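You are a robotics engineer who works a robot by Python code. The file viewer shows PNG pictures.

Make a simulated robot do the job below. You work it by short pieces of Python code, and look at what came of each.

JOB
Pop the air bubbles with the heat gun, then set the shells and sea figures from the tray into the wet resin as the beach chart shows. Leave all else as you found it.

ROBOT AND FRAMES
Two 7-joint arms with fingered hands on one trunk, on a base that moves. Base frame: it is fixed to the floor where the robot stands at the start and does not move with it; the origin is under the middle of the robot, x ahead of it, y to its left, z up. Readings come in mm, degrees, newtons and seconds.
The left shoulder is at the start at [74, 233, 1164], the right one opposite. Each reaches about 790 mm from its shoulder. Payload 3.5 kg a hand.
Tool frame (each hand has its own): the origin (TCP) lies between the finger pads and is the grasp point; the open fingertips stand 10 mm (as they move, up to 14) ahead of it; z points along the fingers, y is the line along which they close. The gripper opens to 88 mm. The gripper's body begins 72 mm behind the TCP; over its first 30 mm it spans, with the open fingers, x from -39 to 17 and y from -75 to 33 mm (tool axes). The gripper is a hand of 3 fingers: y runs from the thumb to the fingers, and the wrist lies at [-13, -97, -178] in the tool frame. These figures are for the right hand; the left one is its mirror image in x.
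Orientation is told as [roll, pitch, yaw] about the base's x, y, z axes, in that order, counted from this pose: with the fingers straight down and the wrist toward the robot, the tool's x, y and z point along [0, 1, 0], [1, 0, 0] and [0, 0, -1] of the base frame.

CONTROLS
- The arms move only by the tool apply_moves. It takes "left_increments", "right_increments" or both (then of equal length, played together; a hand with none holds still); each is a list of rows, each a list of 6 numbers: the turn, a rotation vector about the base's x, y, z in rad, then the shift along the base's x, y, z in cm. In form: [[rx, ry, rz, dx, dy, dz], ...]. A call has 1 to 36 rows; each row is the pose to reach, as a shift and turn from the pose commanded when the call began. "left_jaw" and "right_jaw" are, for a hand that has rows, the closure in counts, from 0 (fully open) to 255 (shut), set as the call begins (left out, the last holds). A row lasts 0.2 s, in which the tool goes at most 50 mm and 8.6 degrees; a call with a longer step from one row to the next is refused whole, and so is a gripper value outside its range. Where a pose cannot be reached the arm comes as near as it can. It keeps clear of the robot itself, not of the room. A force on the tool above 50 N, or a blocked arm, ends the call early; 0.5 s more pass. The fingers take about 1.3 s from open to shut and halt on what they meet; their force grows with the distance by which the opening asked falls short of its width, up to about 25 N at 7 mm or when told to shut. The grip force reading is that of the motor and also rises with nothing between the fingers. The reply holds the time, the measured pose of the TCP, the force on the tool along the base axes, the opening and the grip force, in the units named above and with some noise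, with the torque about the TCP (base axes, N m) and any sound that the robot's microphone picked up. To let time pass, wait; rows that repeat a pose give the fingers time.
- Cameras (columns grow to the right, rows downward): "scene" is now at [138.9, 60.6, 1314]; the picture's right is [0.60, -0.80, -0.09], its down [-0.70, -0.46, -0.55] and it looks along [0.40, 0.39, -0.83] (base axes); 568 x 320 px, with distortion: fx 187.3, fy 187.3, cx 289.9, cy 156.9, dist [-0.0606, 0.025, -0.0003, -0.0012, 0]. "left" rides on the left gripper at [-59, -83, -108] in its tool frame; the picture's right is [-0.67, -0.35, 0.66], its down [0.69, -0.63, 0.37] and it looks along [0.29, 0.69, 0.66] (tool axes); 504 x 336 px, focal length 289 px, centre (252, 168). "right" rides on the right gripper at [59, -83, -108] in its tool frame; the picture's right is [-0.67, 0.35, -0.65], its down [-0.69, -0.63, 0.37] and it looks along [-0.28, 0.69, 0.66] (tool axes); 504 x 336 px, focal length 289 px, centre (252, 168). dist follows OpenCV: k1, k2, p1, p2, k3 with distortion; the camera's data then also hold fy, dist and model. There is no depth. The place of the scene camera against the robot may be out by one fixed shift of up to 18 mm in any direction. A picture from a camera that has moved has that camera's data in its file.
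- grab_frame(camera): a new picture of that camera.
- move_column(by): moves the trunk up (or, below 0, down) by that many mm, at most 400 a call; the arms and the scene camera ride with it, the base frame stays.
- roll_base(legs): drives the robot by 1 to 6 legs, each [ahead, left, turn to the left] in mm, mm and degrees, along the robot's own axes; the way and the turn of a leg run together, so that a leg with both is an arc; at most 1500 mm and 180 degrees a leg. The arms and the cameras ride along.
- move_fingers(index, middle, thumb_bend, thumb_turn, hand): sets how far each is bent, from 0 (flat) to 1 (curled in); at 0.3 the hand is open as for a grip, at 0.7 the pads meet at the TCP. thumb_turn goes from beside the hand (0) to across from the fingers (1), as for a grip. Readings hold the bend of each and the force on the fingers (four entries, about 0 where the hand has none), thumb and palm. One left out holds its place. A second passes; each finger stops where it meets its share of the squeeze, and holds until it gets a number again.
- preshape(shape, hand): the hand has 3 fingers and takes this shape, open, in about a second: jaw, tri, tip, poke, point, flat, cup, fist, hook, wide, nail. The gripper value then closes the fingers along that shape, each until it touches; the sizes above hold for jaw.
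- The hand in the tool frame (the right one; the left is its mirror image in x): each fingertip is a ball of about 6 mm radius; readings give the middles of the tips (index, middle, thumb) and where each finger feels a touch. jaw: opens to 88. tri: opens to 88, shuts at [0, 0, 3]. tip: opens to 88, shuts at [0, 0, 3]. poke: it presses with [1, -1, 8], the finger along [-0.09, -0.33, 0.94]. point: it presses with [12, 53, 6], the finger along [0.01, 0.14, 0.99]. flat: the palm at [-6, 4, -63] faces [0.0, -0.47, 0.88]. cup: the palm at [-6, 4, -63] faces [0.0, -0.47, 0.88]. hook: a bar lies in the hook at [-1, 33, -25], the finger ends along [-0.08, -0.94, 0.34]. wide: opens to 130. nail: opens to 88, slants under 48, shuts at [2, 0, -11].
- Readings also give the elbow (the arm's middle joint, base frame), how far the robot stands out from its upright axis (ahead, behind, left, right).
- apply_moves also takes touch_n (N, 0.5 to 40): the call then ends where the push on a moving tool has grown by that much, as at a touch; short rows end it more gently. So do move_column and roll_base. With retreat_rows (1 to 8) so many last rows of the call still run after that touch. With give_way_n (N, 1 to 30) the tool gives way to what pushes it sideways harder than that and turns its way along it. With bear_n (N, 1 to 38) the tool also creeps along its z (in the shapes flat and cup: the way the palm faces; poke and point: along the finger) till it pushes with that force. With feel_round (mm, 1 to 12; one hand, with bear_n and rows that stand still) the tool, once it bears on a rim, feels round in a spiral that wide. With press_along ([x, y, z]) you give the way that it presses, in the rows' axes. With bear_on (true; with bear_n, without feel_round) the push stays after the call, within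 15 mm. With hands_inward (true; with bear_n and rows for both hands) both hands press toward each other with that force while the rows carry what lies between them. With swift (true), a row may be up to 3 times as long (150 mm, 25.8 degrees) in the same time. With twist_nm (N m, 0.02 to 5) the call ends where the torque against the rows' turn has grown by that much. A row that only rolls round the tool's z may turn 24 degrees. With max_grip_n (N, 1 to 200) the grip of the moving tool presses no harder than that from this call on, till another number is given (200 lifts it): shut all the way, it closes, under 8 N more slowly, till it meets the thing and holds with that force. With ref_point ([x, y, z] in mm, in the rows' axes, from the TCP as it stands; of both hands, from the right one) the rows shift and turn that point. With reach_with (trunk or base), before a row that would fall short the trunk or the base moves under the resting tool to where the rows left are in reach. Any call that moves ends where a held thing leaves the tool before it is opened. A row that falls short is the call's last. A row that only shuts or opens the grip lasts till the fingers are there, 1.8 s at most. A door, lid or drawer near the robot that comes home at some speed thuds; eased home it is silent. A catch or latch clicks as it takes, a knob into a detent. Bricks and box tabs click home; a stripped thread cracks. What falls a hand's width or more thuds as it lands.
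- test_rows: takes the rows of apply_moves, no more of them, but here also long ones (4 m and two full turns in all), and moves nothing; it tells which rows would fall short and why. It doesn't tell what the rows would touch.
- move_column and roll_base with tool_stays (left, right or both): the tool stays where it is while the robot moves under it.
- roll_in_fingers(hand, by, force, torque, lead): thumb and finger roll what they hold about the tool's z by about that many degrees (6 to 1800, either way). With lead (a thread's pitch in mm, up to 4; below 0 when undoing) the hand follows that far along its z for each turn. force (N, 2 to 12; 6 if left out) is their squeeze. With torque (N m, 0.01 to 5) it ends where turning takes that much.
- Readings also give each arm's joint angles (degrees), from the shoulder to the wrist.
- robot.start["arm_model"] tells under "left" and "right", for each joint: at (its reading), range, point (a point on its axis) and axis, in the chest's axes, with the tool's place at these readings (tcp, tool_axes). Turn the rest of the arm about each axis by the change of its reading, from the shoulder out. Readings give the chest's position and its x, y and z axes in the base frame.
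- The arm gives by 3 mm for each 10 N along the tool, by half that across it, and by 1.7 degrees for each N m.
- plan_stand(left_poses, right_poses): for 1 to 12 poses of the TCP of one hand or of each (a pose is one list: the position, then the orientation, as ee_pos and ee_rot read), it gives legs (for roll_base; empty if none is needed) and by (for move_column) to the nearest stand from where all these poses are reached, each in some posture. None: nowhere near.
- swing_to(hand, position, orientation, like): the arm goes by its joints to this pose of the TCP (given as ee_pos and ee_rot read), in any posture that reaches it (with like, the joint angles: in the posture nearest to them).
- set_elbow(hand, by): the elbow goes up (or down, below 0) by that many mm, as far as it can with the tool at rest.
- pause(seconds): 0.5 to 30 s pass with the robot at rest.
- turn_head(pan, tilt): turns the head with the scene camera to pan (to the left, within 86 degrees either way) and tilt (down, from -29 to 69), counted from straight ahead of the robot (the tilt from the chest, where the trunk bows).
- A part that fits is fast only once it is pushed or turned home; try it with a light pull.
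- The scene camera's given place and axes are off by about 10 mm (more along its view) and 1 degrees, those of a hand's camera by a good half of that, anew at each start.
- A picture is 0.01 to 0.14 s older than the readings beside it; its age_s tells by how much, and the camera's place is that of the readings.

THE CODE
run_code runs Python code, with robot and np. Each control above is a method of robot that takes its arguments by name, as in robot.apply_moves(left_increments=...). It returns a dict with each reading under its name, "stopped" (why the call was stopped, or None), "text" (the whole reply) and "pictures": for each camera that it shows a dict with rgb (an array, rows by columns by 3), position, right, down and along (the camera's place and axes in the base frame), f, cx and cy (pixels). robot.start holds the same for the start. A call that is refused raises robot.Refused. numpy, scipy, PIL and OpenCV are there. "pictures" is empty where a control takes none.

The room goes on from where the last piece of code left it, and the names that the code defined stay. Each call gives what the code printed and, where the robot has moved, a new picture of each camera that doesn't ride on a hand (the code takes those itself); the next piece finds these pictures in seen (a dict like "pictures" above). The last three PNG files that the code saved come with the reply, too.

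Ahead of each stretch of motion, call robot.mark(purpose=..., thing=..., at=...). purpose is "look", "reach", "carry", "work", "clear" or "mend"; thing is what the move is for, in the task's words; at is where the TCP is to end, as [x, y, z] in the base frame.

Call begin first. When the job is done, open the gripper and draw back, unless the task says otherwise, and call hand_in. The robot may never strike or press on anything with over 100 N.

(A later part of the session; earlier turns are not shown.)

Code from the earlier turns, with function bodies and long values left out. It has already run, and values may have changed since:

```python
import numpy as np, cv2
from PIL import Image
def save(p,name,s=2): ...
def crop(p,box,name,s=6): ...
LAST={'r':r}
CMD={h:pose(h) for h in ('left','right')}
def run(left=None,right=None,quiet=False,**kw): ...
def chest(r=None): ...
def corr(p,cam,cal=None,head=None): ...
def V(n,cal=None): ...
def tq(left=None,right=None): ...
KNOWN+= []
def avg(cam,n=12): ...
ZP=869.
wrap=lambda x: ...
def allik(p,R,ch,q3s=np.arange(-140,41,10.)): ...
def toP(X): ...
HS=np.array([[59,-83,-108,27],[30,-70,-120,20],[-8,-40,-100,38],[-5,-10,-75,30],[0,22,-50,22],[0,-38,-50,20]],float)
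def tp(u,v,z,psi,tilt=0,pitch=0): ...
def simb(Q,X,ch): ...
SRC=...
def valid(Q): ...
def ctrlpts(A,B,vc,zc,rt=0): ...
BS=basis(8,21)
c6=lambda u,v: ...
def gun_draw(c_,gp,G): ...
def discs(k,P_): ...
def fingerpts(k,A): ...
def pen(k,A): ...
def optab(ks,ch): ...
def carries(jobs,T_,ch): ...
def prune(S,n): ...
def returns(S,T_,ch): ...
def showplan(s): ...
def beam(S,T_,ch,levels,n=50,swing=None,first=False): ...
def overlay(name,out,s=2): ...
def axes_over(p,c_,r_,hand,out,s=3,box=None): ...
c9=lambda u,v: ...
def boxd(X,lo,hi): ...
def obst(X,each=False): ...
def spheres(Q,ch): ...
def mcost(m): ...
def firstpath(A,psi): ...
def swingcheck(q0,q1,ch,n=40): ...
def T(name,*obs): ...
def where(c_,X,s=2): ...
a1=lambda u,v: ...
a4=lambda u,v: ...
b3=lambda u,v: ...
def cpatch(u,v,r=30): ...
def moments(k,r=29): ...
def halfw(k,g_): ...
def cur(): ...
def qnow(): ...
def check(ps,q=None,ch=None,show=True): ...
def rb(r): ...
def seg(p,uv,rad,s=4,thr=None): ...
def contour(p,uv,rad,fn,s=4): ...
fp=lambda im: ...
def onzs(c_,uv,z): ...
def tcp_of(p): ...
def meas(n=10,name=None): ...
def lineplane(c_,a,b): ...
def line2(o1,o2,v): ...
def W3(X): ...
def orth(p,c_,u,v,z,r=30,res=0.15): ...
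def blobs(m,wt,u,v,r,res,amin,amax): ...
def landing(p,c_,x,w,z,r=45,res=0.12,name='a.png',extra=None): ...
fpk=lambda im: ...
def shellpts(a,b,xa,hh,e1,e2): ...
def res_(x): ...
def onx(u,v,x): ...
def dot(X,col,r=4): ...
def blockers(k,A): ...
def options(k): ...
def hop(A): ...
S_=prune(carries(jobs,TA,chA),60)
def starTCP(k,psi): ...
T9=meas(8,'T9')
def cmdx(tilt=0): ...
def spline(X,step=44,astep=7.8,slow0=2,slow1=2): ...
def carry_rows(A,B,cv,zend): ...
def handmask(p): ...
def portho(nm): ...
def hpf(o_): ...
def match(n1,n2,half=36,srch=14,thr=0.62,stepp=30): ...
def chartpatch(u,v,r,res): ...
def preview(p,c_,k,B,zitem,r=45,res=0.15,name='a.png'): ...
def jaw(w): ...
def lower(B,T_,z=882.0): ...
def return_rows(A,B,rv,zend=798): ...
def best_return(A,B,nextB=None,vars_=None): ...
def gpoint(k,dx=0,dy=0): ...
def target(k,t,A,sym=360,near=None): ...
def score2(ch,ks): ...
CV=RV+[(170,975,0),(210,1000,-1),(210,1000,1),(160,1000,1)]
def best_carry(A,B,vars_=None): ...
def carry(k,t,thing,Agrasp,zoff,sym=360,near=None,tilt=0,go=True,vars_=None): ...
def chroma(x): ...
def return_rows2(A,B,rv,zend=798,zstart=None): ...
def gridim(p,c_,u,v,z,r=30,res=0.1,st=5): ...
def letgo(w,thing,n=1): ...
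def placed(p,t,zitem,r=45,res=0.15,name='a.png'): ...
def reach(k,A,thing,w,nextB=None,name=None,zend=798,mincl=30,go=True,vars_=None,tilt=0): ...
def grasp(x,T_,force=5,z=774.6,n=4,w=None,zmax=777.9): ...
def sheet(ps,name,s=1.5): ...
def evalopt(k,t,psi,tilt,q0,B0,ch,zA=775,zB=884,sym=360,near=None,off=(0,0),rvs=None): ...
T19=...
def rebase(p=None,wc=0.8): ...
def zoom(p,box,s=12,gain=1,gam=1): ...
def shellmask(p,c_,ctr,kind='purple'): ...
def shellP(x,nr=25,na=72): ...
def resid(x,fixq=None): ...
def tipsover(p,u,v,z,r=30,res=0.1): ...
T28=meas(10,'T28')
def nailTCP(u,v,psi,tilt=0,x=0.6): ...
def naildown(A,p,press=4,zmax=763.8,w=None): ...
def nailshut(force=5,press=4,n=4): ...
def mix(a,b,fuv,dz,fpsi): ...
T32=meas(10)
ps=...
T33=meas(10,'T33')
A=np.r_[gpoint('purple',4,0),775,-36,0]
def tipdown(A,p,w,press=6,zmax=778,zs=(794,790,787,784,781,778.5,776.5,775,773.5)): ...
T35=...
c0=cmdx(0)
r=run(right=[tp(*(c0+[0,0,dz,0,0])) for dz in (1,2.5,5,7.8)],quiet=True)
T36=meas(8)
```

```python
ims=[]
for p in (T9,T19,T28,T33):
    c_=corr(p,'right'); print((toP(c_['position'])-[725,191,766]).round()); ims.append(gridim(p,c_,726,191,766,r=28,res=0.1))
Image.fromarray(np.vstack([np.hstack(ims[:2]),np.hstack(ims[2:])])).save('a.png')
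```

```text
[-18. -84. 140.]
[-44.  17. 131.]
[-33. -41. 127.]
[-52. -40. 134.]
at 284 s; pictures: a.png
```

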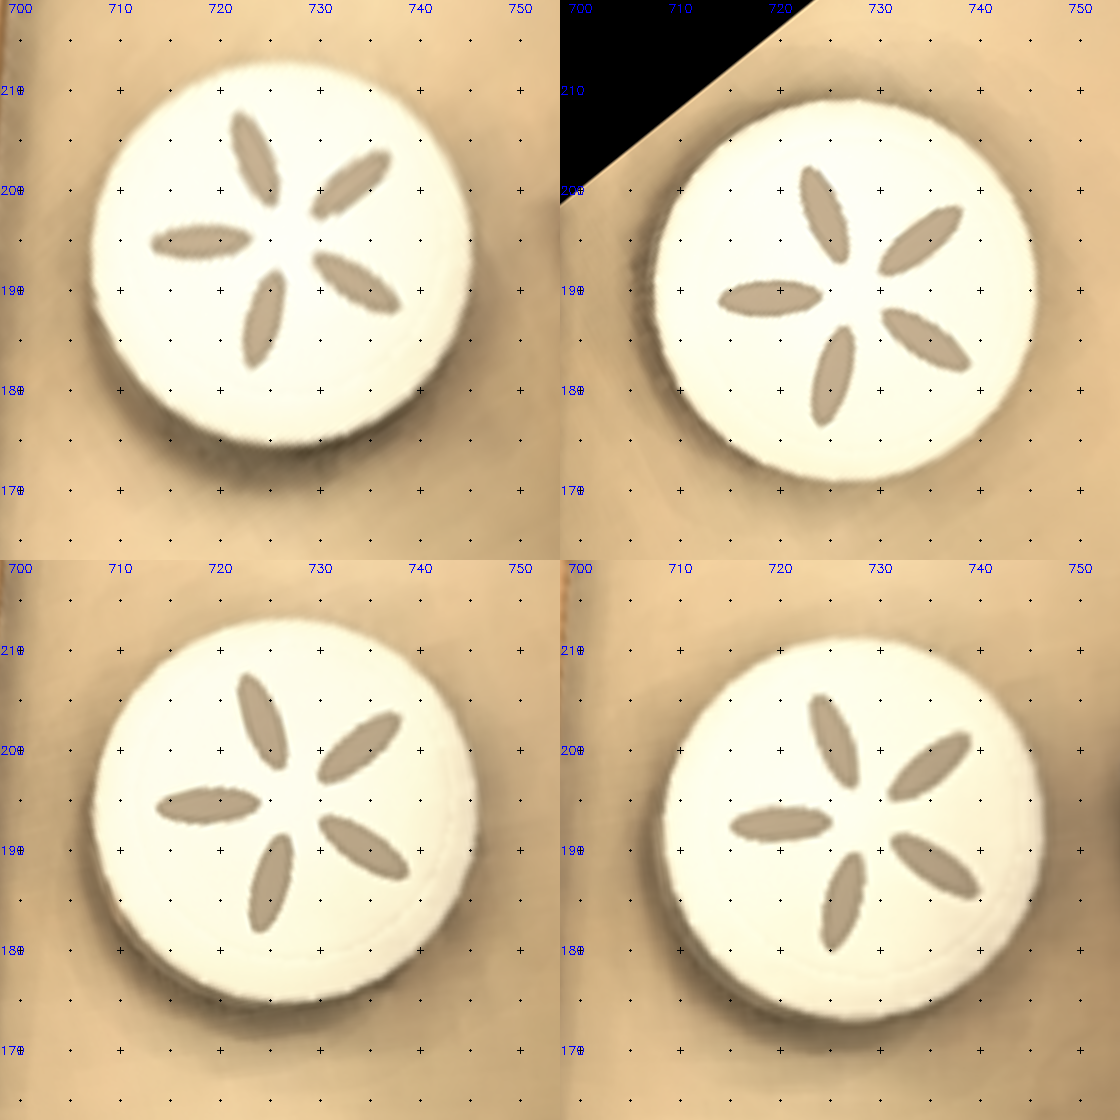

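```python
SRC['dollar']=(725,190.9,37)
rebase(T36); c0=cmdx(0); A=np.r_[nailTCP(725,190.9,15),791,15,0]
X=np.array([c0+(A-c0)*np.array([max(0,(t-.2)/.8)**1.2,max(0,(t-.2)/.8)**1.2,min(1,t*3.2),max(0,(t-.15)/.85),0]) for t in np.linspace(0,1,100)])
ps,Y=spline(X,step=14,slow0=1,slow1=1); print(Y.round()); Q=check(ps); print(tq(right=ps))
Bn=target('dollar','dollar',A,72,15); Bn[2]=869; print(Bn,[round(mcost(simb(Q[-1][None],BS@ctrlpts(np.r_[A[:2],761,A[3:]][None],Bn[None],*cv),chest())[1])[0]) for cv in CV])
robot.mark(purpose='reach',thing='sand dollar on the tray',at=tp(*A[:2],761,15)[0].round().tolist())
r=run(right=ps,right_jaw=jaw(50),quiet=True); rb(r)
r=robot.preshape(shape='nail',hand='right'); LAST['r']=r; rb(r)
T37=meas(10,'T37'); print(toP(T37['tcp'][0]).round(1)); Image.fromarray(np.hstack([gridim(T37,V('T37'),726,191,771,r=30),gridim(T37,V('T37'),772,191,766,r=30)])).save('a.png'); save(T37,'b.png',2)
```

```text
[[769. 193. 786. -35.   0.]
 [766. 193. 790. -27.   0.]
 [760. 193. 791. -20.   0.]
 [753. 192. 791. -12.   0.]
 [745. 192. 791.  -4.   0.]
 [738. 192. 791.   3.   0.]
 [730. 191. 791.  11.   0.]
 [726. 191. 791.  15.   0.]]
n 8 err 0.1 cl {'bottle': 66} mar 54 q3 dq 22 end [ 69.  77. -91.  80. 100. -21.   9.]
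every row is in reach
[187.48217744  35.94515314 869.          14.           0.        ] [23, 25, 25, 23, 23, 23, 23]
t 286.4 None at [726.6 191.8 792.7  14.8] rot [0.1, 0.1, 25.5] F [0.1, -0.1, 0.4] w 48.1 g 0.0 ff [0.0, 0.1, 0.1, 0.0, 0.1, 0.0] 
  tips [-0.2, 30.9, 3.6] [-0.4, -31.4, 3.1] q [ 68.  77. -90.  80. 101. -22.   8.]
t 287.3 None at [726.6 191.7 792.7  14.8] rot [0.1, 0.2, 25.5] F [-0.6, -0.3, -0.3] w 83.3 g 0.1 ff [0.0, 0.0, 0.0, 0.0, 0.1, 0.0] 
  tips [0.2, 49.4, 1.7] [0.4, -50.5, 1.2] q [ 68.  77. -90.  80. 101. -22.   8.]
[726.1 191.3 790.2]
at 287 s; pictures: scene, a.png, b.png
```

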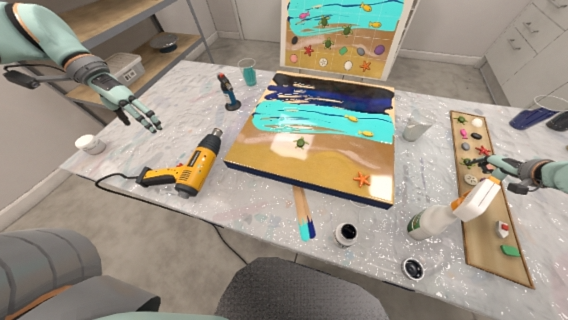

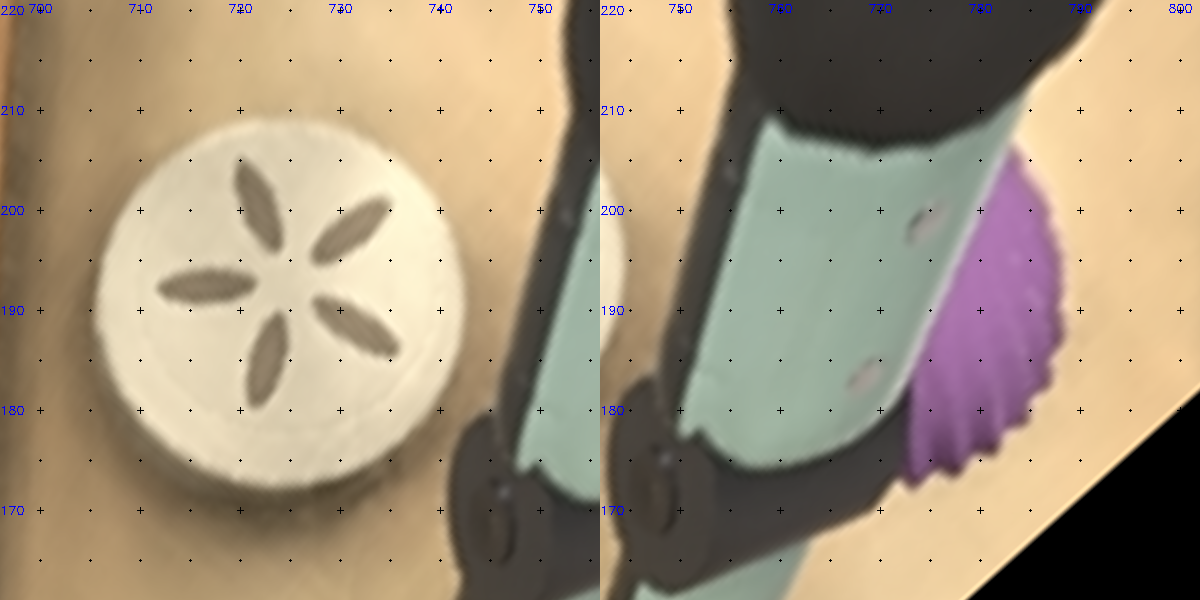

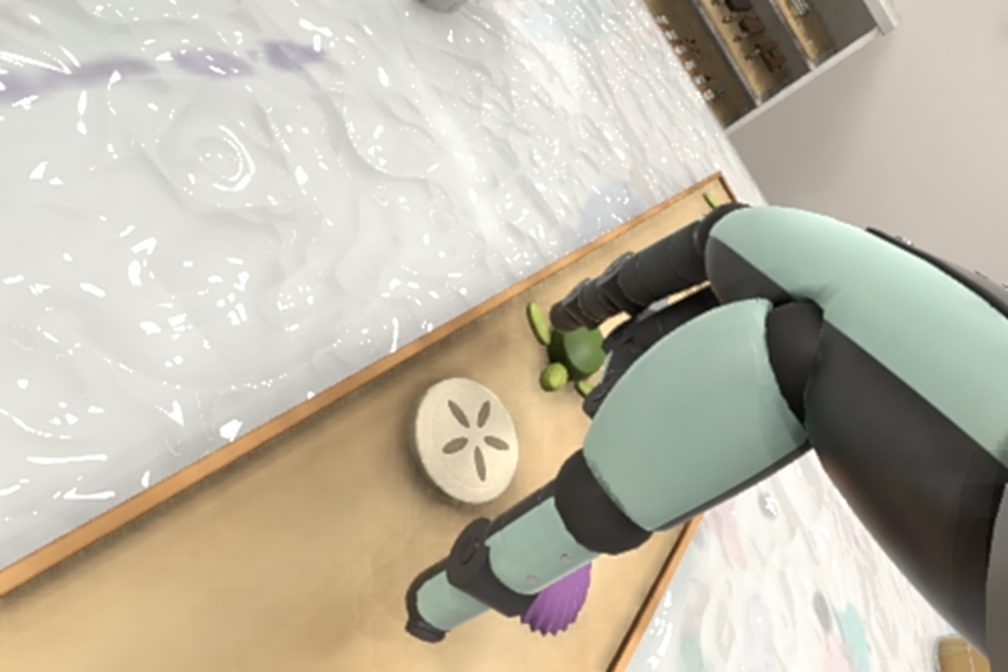

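```python
SRC['dollar']=(724,190.7,37)
A=np.r_[nailTCP(724,190.7,15,0,1.0),761,15,0]
if naildown(A,T37,press=3,w=45):
    T38=nailshut(force=5,press=3,n=5); Image.fromarray(tipsover(T38,724,191,771,r=35)).save('a.png'); crop(T38,(170,130,340,320),'c.png',5)
```

```text
resync right
t 289.7 stopped in row 10 (right hand): the force on the tool changed by as much as was asked; the commanded pose now lies on the row's line, as far along as the tool got at [726.5 193.1 762.   14.8] rot [0.1, 0.2, 25.5] F [-0.8, -1.0, 0.1] w 40.8 g 3.3 ff [0.1, 0.1, 0.0, 0.1, 0.0, 0.1] 
  tips [1.2, 26.8, -11.3] [0.3, -26.1, -11.5] q [ 65.  74. -89.  76. 101. -19.   5.]
t 290.3 None at [726.3 191.3 763.1  14.8] rot [0.1, 0.1, 25.5] F [-0.8, -0.5, 1.7] w 43.5 g 0.1 ff [0.8, 0.0, 0.0, 0.1, 0.0, 0.0] 
  tips [1.1, 27.2, -11.1] [0.4, -29.2, -11.0] q [ 65.  74. -89.  76. 101. -19.   6.]
  >> right_touch: [[4.2, 24.7, -4.3], -, -]
t 292.4 None at [726.1 191.1 761.1  14.8] rot [0.1, 0.1, 25.5] F [0.5, -0.2, 3.3] w 31.5 g 5.2 ff [6.5, 0.0, 0.0, 0.0, 5.8, 0.0] 
  tips [1.1, 21.3, -11.1] [1.3, -23.9, -11.0] q [ 65.  74. -89.  76. 101. -19.   5.]
  >> right_touch: [[1.3, 18.3, -8.0], -, [1.0, -18.7, -10.3]]
['right_mean force: [-0.19, -0.25, 3.21]', 'right_bend: [0.67, 1.0, 0.44, 1.0]']
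[724.5 190.1 759.7]
[array([718. , 210.5,   5. ]), array([729.3, 166.7,   5.1])]
at 292 s; pictures: scene, a.png, c.png
```

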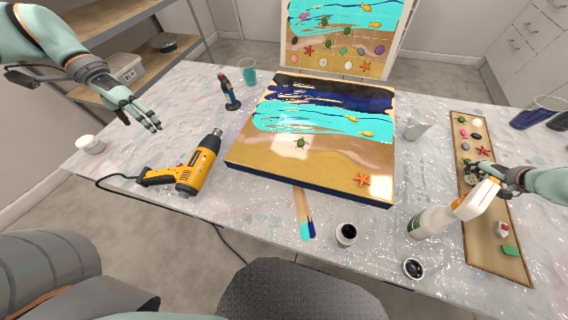

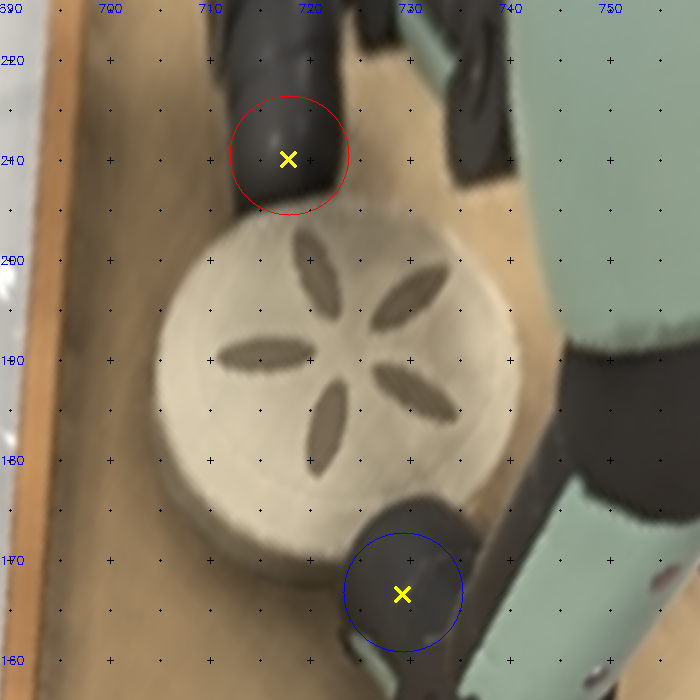

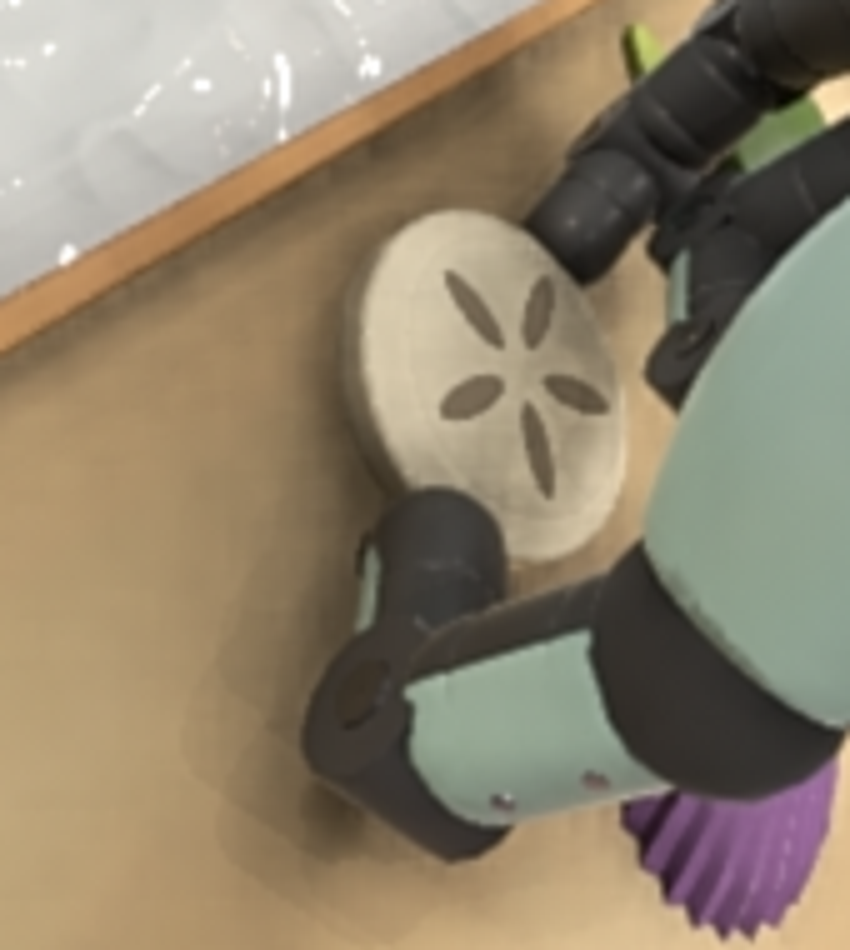

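```python
SRC['dollar']=(722.9,188.3,37); rebase(T38)
B,P17=carry('dollar','dollar','sand dollar',[724.5,190.1,761,14.8,0],-1.9,72,15,0)
if P17 is not None:
    save(P17,'b.png',2); print(toP(P17['tcp'][0]).round(1)); preview(P17,corr(P17,'right'),'dollar',B,9.5+4.5+6.5)
```

```text
(170, 975, 0) c 22 cl 45 mar 31
n 20 err 0.0 cl {'bottle': 55, 'panel': 69} mar 25 q4 dq 11 end [105.  15. -94. 102.  79. -89. 132.]
every row is in reach [188.5  37.6 869.3  13.8   0. ]
resync right
t 294.6 stopped in row 9 (right hand): the held thing left the tool; the commanded pose is now the measured one at [616.1 169.4 966.9  14.8] rot [0.0, -0.4, 25.5] F [-0.5, 0.2, -0.3] w 18.5 g 4.7 ff [0.0, 0.0, 0.1, 0.0, 0.0, 0.1] 
  tips [1.3, 12.3, -11.7] [1.2, -15.2, -12.2] q [ 88.  87. -86. 109.  90. -50.  50.]
  >> heard: thud
  >> stopped in row 9 (right hand): the held thing left the tool; the commanded pose is now the measured one
[616.7 166.3 964.8]
at 295 s; pictures: scene, b.png, a.png
```

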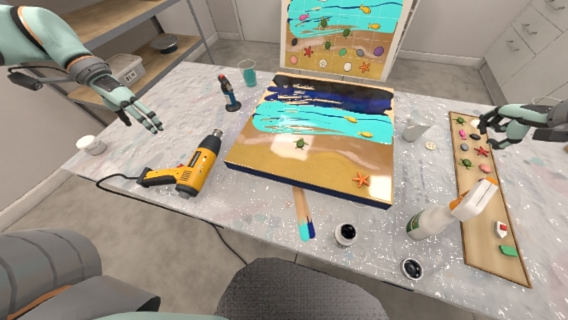

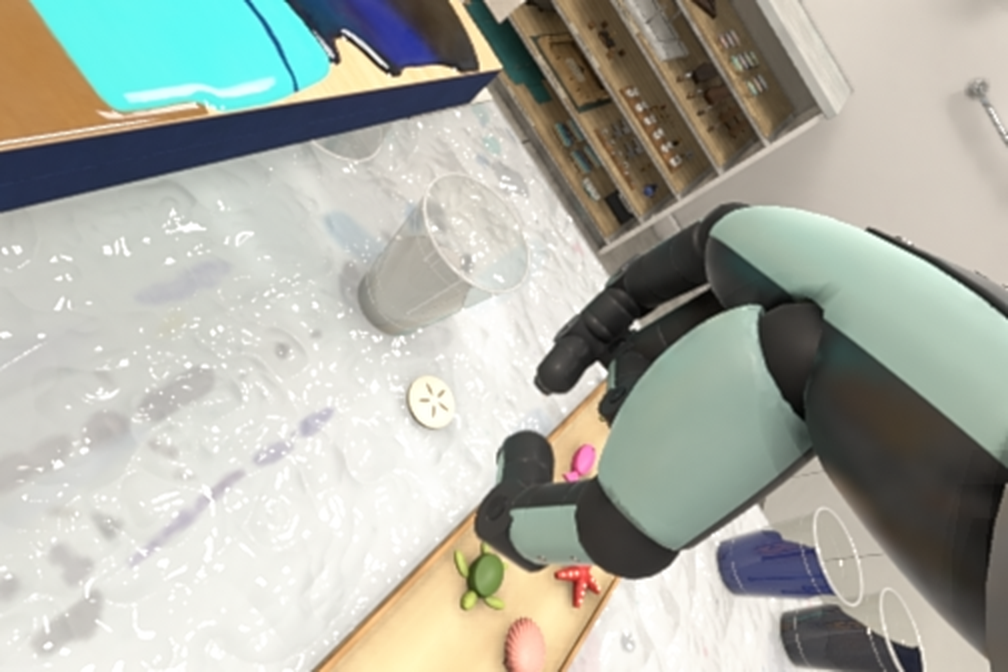

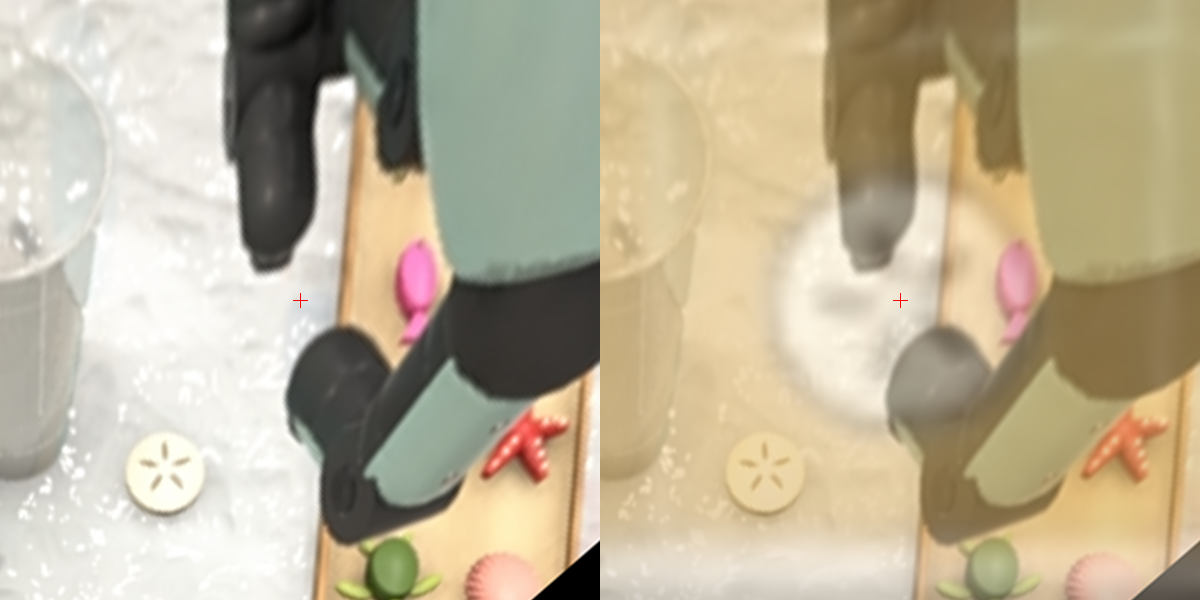

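```python
T39=meas(12,'T39'); S16=avg('scene',10); cS16=corr(S16,'scene')
crop(S16,(395,105,525,215),'b.png',8); crop(T39,(170,150,330,330),'c.png',5)
print(toP(V('T39')['position']).round())
Image.fromarray(gridim(T39,V('T39'),640,290,765,r=100,res=0.25,st=10)).save('a.png')
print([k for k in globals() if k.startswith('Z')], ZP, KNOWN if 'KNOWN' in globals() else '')
```

```text
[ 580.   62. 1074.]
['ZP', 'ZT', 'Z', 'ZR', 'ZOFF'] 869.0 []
at 295 s; pictures: b.png, c.png, a.png
```

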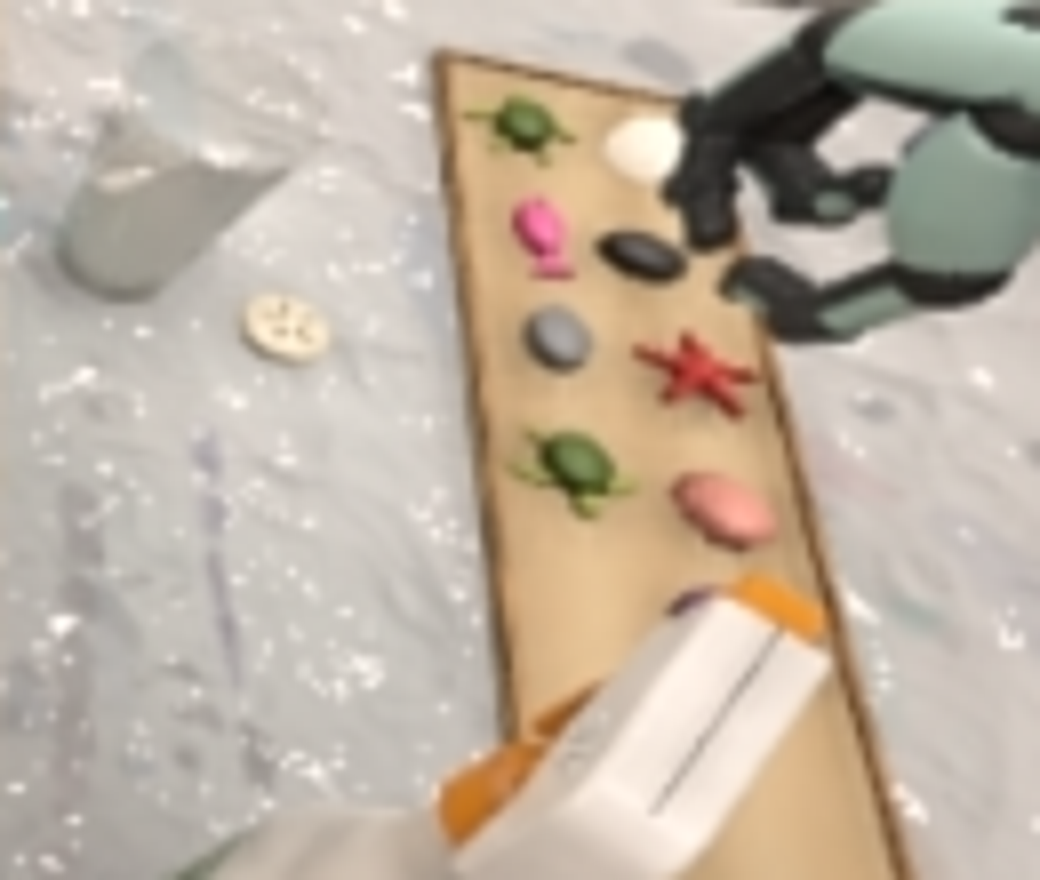

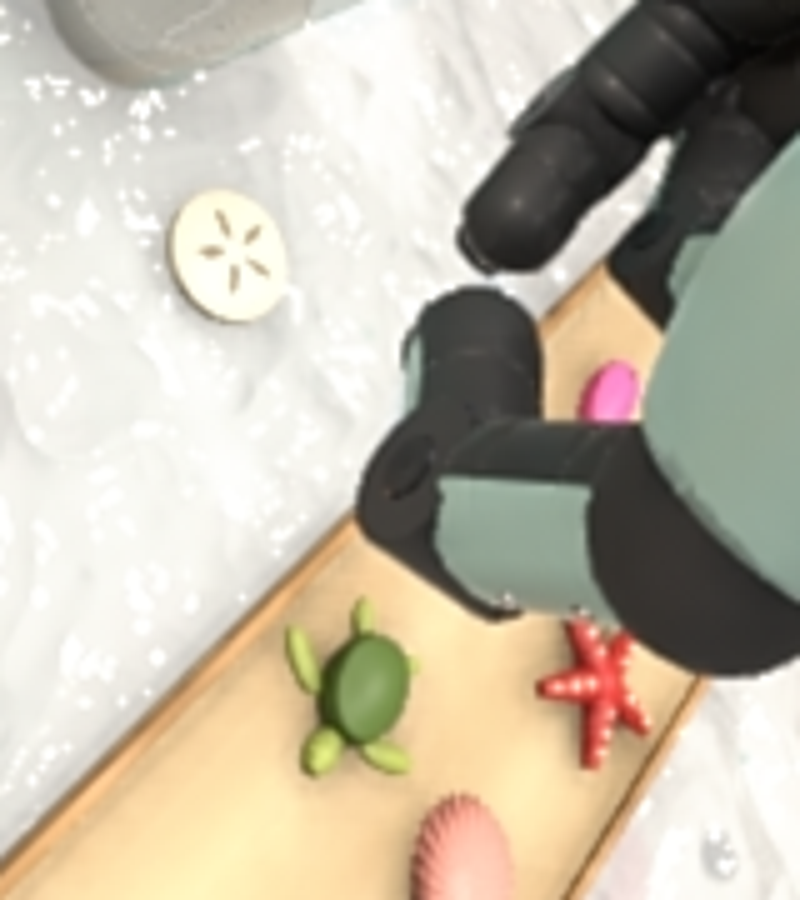

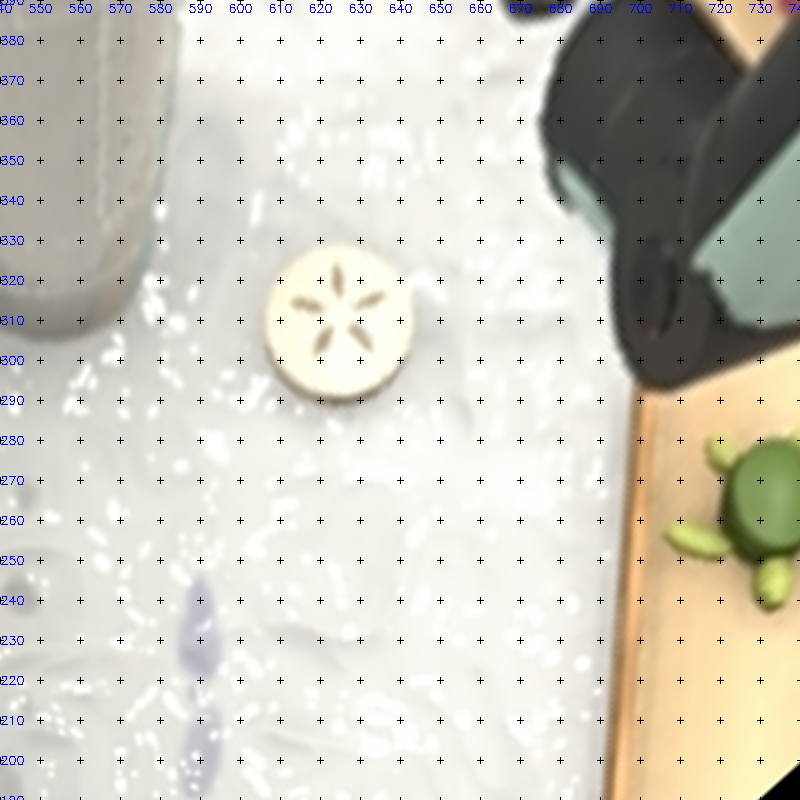

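```python
SRC['dollar']=(624.5,310,20); ch=chest()
rebase(T39); c0=cmdx(0)
for psi,tilt in ((-4.5,0),(-4.5,8),(-4.5,12),(5,8),(-12,8)):
    A=np.r_[nailTCP(624.5,310,psi,tilt,1.0),780,psi,tilt]
    X=np.array([c0+(A-c0)*np.array([1-(1-t)**2,1-(1-t)**2,t**1.8,min(1,t*1.4),min(1,t*1.4)])+[25*np.sin(np.pi*t)**1.0*(t**0.5),0,0,0,0] for t in np.linspace(0,1,100)])
    ps,Y=spline(X); Q=check(ps+[tp(*A[:2],756,psi,tilt)])
print(HS)
```

```text
n 10 err 0.0 cl {'bottle': 13, 'cup': 6} mar 39 q4 dq 10 end [ 74.  43. -89.  46.  81. -34.  49.]
n 10 err 0.0 cl {'bottle': 21, 'cup': 12} mar 39 q4 dq 10 end [ 71.  44. -85.  43.  94. -30.  35.]
n 10 err 0.0 cl {'bottle': 23, 'cup': 14} mar 39 q4 dq 11 end [ 69.  44. -81.  41. 102. -29.  26.]
n 10 err 0.0 cl {'bottle': 20, 'cup': 8} mar 34 q4 dq 11 end [ 69.  42. -77.  36. 111. -33.   6.]
n 10 err 0.0 cl {'bottle': 18, 'cup': 15} mar 39 q4 dq 10 end [ 73.  44. -89.  47.  82. -31.  57.]
[[  59.  -83. -108.   27.]
 [  30.  -70. -120.   20.]
 [  -8.  -40. -100.   38.]
 [  -5.  -10.  -75.   30.]
 [   0.   22.  -50.   22.]
 [   0.  -38.  -50.   20.]]
at 295 s; pictures: none, as the robot has not moved
```

```python
def detail(Q,ch=None):
    ch=ch or chest(); S,rad=spheres(np.atleast_2d(Q),ch); dd=obst(S,True)
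    return {k:(np.round((dd[k]-rad).min(1)).astype(int).tolist(),int((dd[k]-rad).min(0).argmin())) for k in ('bottle','cup')}
for psi,tilt in ((-4.5,12),(-4.5,18),(-15,12),(-15,18),(10,18)):
    A=np.r_[nailTCP(624.5,310,psi,tilt,1.0),756,psi,tilt]
    Q=allik(*tp(*A),ch,np.arange(-130,-9,12.)); Q=Q[valid(Q)] if len(Q) else Q; Q=Q[Q[:,5]<0]
    print(psi,tilt,Q[:,2].round(),detail(Q))
A=np.r_[nailTCP(624.5,310,-4.5,12,1.0),780,-4.5,12]
X=np.array([c0+(A-c0)*np.array([1-(1-t)**2,1-(1-t)**2,t**1.8,min(1,t*1.4),min(1,t*1.4)])+[25*np.sin(np.pi*t)**1.0*(t**0.5),0,0,0,0] for t in np.linspace(0,1,100)])
ps,Y=spline(X); Q=check(ps+[tp(*A[:2],756,-4.5,12),tp(645,270,756,-4.5,12),tp(670,215,756,-4.5,12),tp(680,215,758,-4.5,0),tp(680,215,758,-4.5,-14)]); print(detail(Q),Q[:,2].round())
S_,rad=spheres(Q[9:10],ch); print(S_[0].round())
```

```text
-4.5 12 [-118. -106.  -94.  -82.  -70.  -58.  -46.  -34.  -22.  -10.] {'bottle': ([26, 26, 25, 24, 21, 18, 14, 9, 3, -4], 6), 'cup': ([15, 15, 15, 15, 15, 15, 15, 15, 15, 15], 17)}
-4.5 18 [-106.  -94.  -82.  -70.  -58.  -46.  -34.  -22.  -10.] {'bottle': ([28, 28, 27, 26, 23, 20, 16, 11, 5], 6), 'cup': ([18, 18, 18, 18, 18, 18, 18, 18, 18], 17)}
-15 12 [-130. -118. -106.  -94.  -82.  -70.  -58.  -46.  -34.  -22.  -10.] {'bottle': ([24, 24, 23, 22, 19, 16, 13, 8, 3, -3, -10], 6), 'cup': ([18, 18, 18, 18, 18, 18, 18, 18, 18, 18, 18], 17)}
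-15 18 [-130. -118. -106.  -94.  -82.  -70.  -58.  -46.  -34.  -22.  -10.] {'bottle': ([26, 28, 28, 28, 27, 25, 22, 18, 14, 8, 2], 6), 'cup': ([22, 22, 22, 22, 22, 22, 22, 22, 22, 22, 22], 17)}
Traceback (most recent call last):
  File "code235", line 7, in <module>
    print(psi,tilt,Q[:,2].round(),detail(Q))
                                  ~~~~~~^^^
  File "code235", line 3, in detail
    return {k:(np.round((dd[k]-rad).min(1)).astype(int).tolist(),int((dd[k]-rad).min(0).argmin())) for k in ('bottle','cup')}
                                                                     ~~~~~~~~~~~~~~~^^^
ValueError: zero-size array to reduction operation minimum which has no identity
at 295 s; pictures: none, as the robot has not moved
```

```python
A=np.r_[nailTCP(624.5,310,-12,14,1.0),782,-12,14]
X=np.array([c0+(A-c0)*np.array([1-(1-t)**2,1-(1-t)**2,t**1.8,min(1,t*1.4),min(1,t*1.4)])+[25*np.sin(np.pi*t)**1.0*(t**0.5),0,0,0,0] for t in np.linspace(0,1,100)])
ps,Y=spline(X); print(Y.round()); Q=check(ps+[tp(*A[:2],756,-12,14),tp(645,280,756,-10,12),tp(660,250,756,-8,7),tp(670,215,756,-4.5,0),tp(680,215,758,-4.5,0),tp(680,215,758,-4.5,-7),tp(680,215,758,-4.5,-14)]); print(detail(Q),Q[:,2].round())
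S_,rad=spheres(Q[len(ps):len(ps)+1],ch); print(S_[0][4:10].round()); print(tq(right=ps))
```

```text
[[617. 178. 965.  13.   1.]
 [621. 201. 962.  10.   2.]
 [629. 237. 947.   4.   6.]
 [637. 267. 923.  -2.   9.]
 [640. 289. 890.  -8.  12.]
 [637. 302. 853. -12.  14.]
 [630. 309. 815. -12.  14.]
 [625. 310. 792. -12.  14.]
 [623. 310. 782. -12.  14.]]
n 16 err 0.0 cl {'bottle': 18, 'cup': 19} mar 39 q4 dq 14 end [ 71.  62. -93.  81.  51. -52.  83.]
{'bottle': ([64, 74, 93, 110, 106, 85, 61, 48, 41, 24, 47, 55, 36, 43, 29, 18], 11), 'cup': ([163, 150, 127, 102, 74, 46, 26, 21, 19, 19, 45, 66, 88, 96, 91, 86], 17)} [-86. -86. -86. -86. -87. -87. -87. -87. -87. -86. -90. -92. -91. -92.
 -92. -93.]
[[ 688.  -49. 1058.]
 [ 682.    2. 1032.]
 [ 676.   52. 1005.]
 [ 669.  103.  979.]
 [ 663.  154.  952.]
 [ 657.  204.  926.]]
every row is in reach
at 295 s; pictures: scene
```

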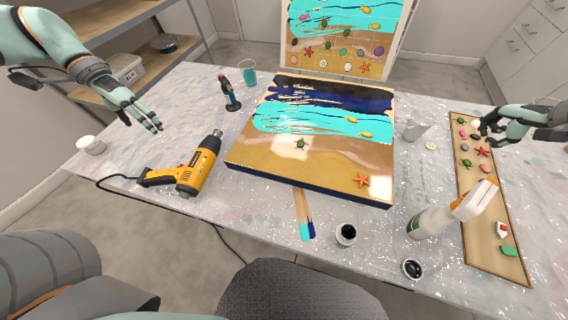

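```python
robot.mark(purpose='mend',thing='sand dollar on the table',at=tp(*A[:2],756,-12,14)[0].round().tolist())
r=run(right=ps,right_jaw=jaw(46),quiet=True); rb(r)
T40=meas(10,'T40'); print(toP(T40['tcp'][0]).round(1),toP(V('T40')['position']).round()); save(T40,'b.png',2)
Image.fromarray(np.hstack([tipsover(T40,624,310,764.5,r=35),gridim(T39,V('T39'),624,310,764.5,r=35)])).save('a.png')
S17=avg('scene',6); crop(S17,(380,90,568,240),'c.png',6)
```

```text
t 297.4 None at [622.8 310.8 782.1 -12.2] rot [14.0, 0.1, -1.5] F [1.3, -0.6, -0.6] w 45.6 g 0.1 ff [0.0, 0.1, 0.0, 0.0, 0.0, 0.0] 
  tips [-0.4, 29.1, -10.1] [-0.1, -28.7, -11.3] q [ 72.  50. -86.  53.  87. -30.  54.]
[622.4 308.9 780.3] [570. 225. 902.]
[array([631.3, 336.7,  24.2]), array([619.1, 280.2,  25.7])]
at 297 s; pictures: scene, b.png, a.png, c.png
```

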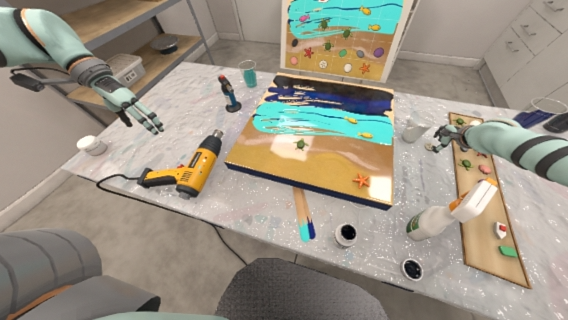

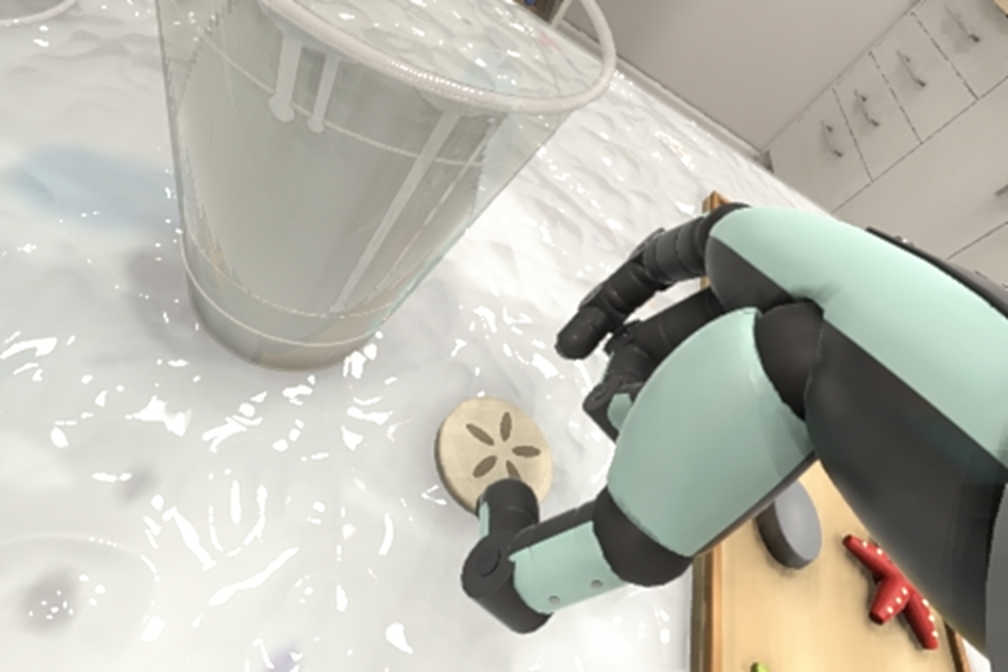

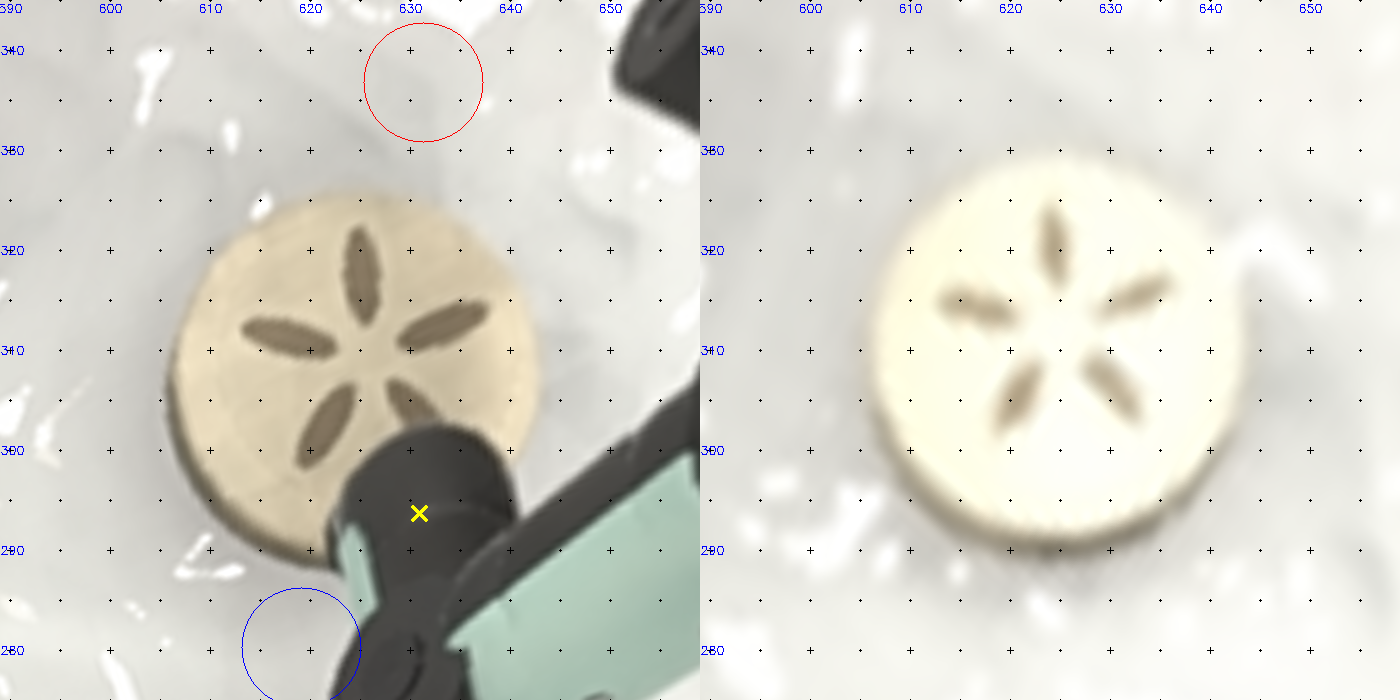

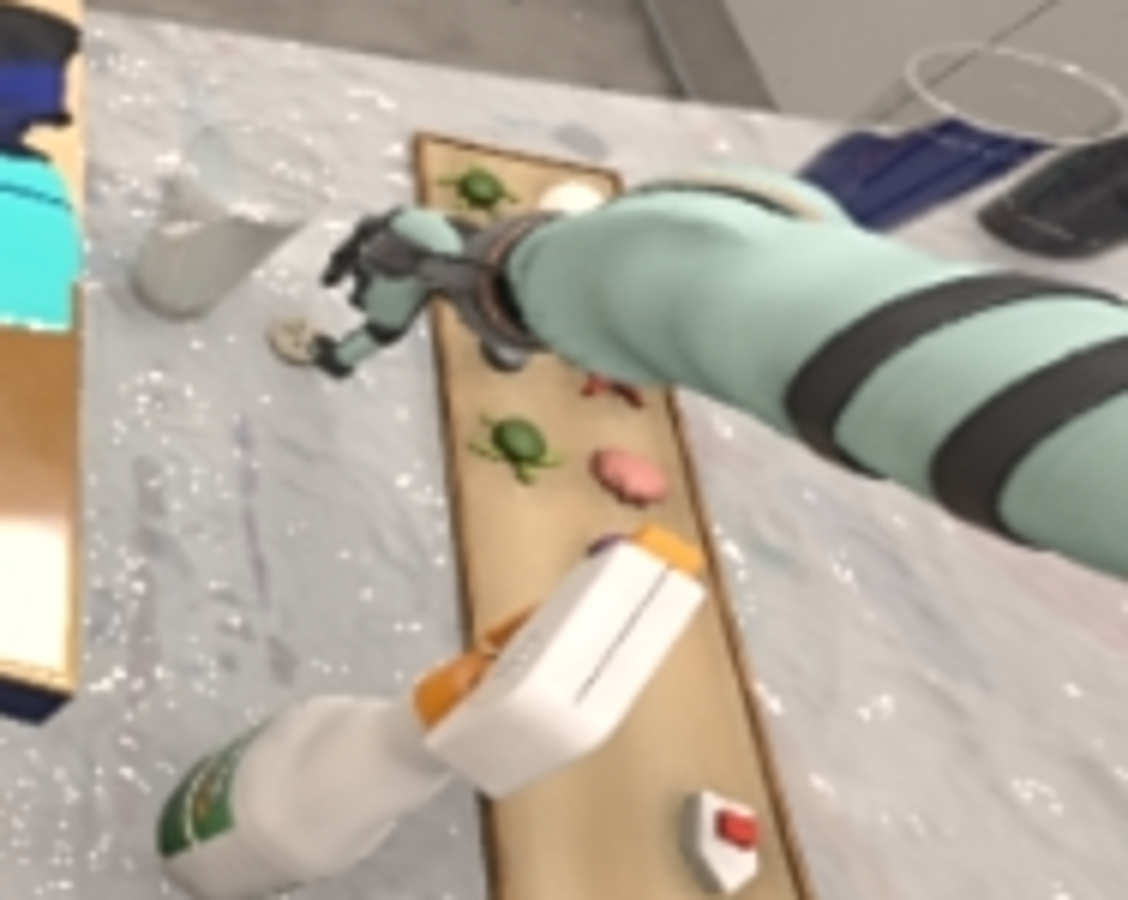

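```python
SRC['dollar']=(624.7,307.5,20)
def naildown(A,p,press=3,zfloor=761.5,w=None):
    rebase(p); c0=cmdx(A[4]); zs=[zfloor+d for d in (27.5,23.5,19.5,15.5,11.5,7.5,4.5,2,0,-1.5,-2.8,-4) if zfloor+d<c0[2]-2]
    ps=[tp(*(np.r_[c0[:2]+(A[:2]-c0[:2])*min(1,(i+1)/3),z,c0[3]+wrap(A[3]-c0[3])*min(1,(i+1)/3),A[4]])) for i,z in enumerate(zs)]
    kw={} if w is None else dict(right_jaw=jaw(w))
    r=run(right=ps,touch_n=2.0,quiet=True,**kw); rb(r)
    if cur()[2]>zfloor+2.6: print('TOUCHED HIGH'); return False
    if press: r=run(right=[CMD['right']]*2,bear_n=press,press_along=[0,0,-1],quiet=True); rb(r)
    return True
A=np.r_[nailTCP(624.7,307.5,-12,14,1.0),757,-12,14]
if naildown(A,T40,press=0,zfloor=757):
    T41=meas(6); print(toP(T41['tcp'][0]).round(1))
    T42=nailshut(force=3,press=3,n=5); Image.fromarray(np.hstack([tipsover(T41,624,308,764.5,r=35),tipsover(T42,624,308,764.5,r=35)])).save('a.png'); crop(T42,(170,130,340,320),'c.png',5)
```

```text
resync right
t 299.9 stopped in row 10 (right hand): the force on the tool changed by as much as was asked; the commanded pose now lies on the row's line, as far along as the tool got at [625.3 309.2 756.8 -12.2] rot [13.9, 0.1, -1.5] F [0.3, -0.8, 0.3] w 45.6 g 0.1 ff [0.0, 0.0, 0.0, 0.1, 0.0, 0.1] 
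  tips [-0.4, 29.1, -10.1] [-0.1, -28.7, -11.3] q [ 71.  48. -88.  49.  89. -26.  50.]
[624.1 309.6 755.3]
t 302.2 None at [623.8 309.4 755.6 -12.2] rot [13.9, 0.0, -1.5] F [-0.4, -0.3, 2.9] w 32.1 g 3.0 ff [4.8, 0.0, 0.0, 0.0, 4.4, 0.1] 
  tips [1.0, 21.5, -9.5] [0.9, -24.5, -13.0] q [ 71.  47. -87.  48.  90. -26.  49.]
  >> right_touch: [[0.7, 18.0, -9.0], -, [0.3, -19.7, -9.7]]
['right_mean force: [-0.66, -0.63, 3.45]', 'right_bend: [0.66, 0.97, 0.44, 1.0]']
[623.7 308.2 756.1]
[array([633. , 337.5,  -0.8]), array([6.209e+02, 2.810e+02, 6.000e-01])]
[array([ 6.295e+02,  3.289e+02, -1.000e-01]), array([620.7, 283.7,   3.2])]
at 302 s; pictures: scene, a.png, c.png
```

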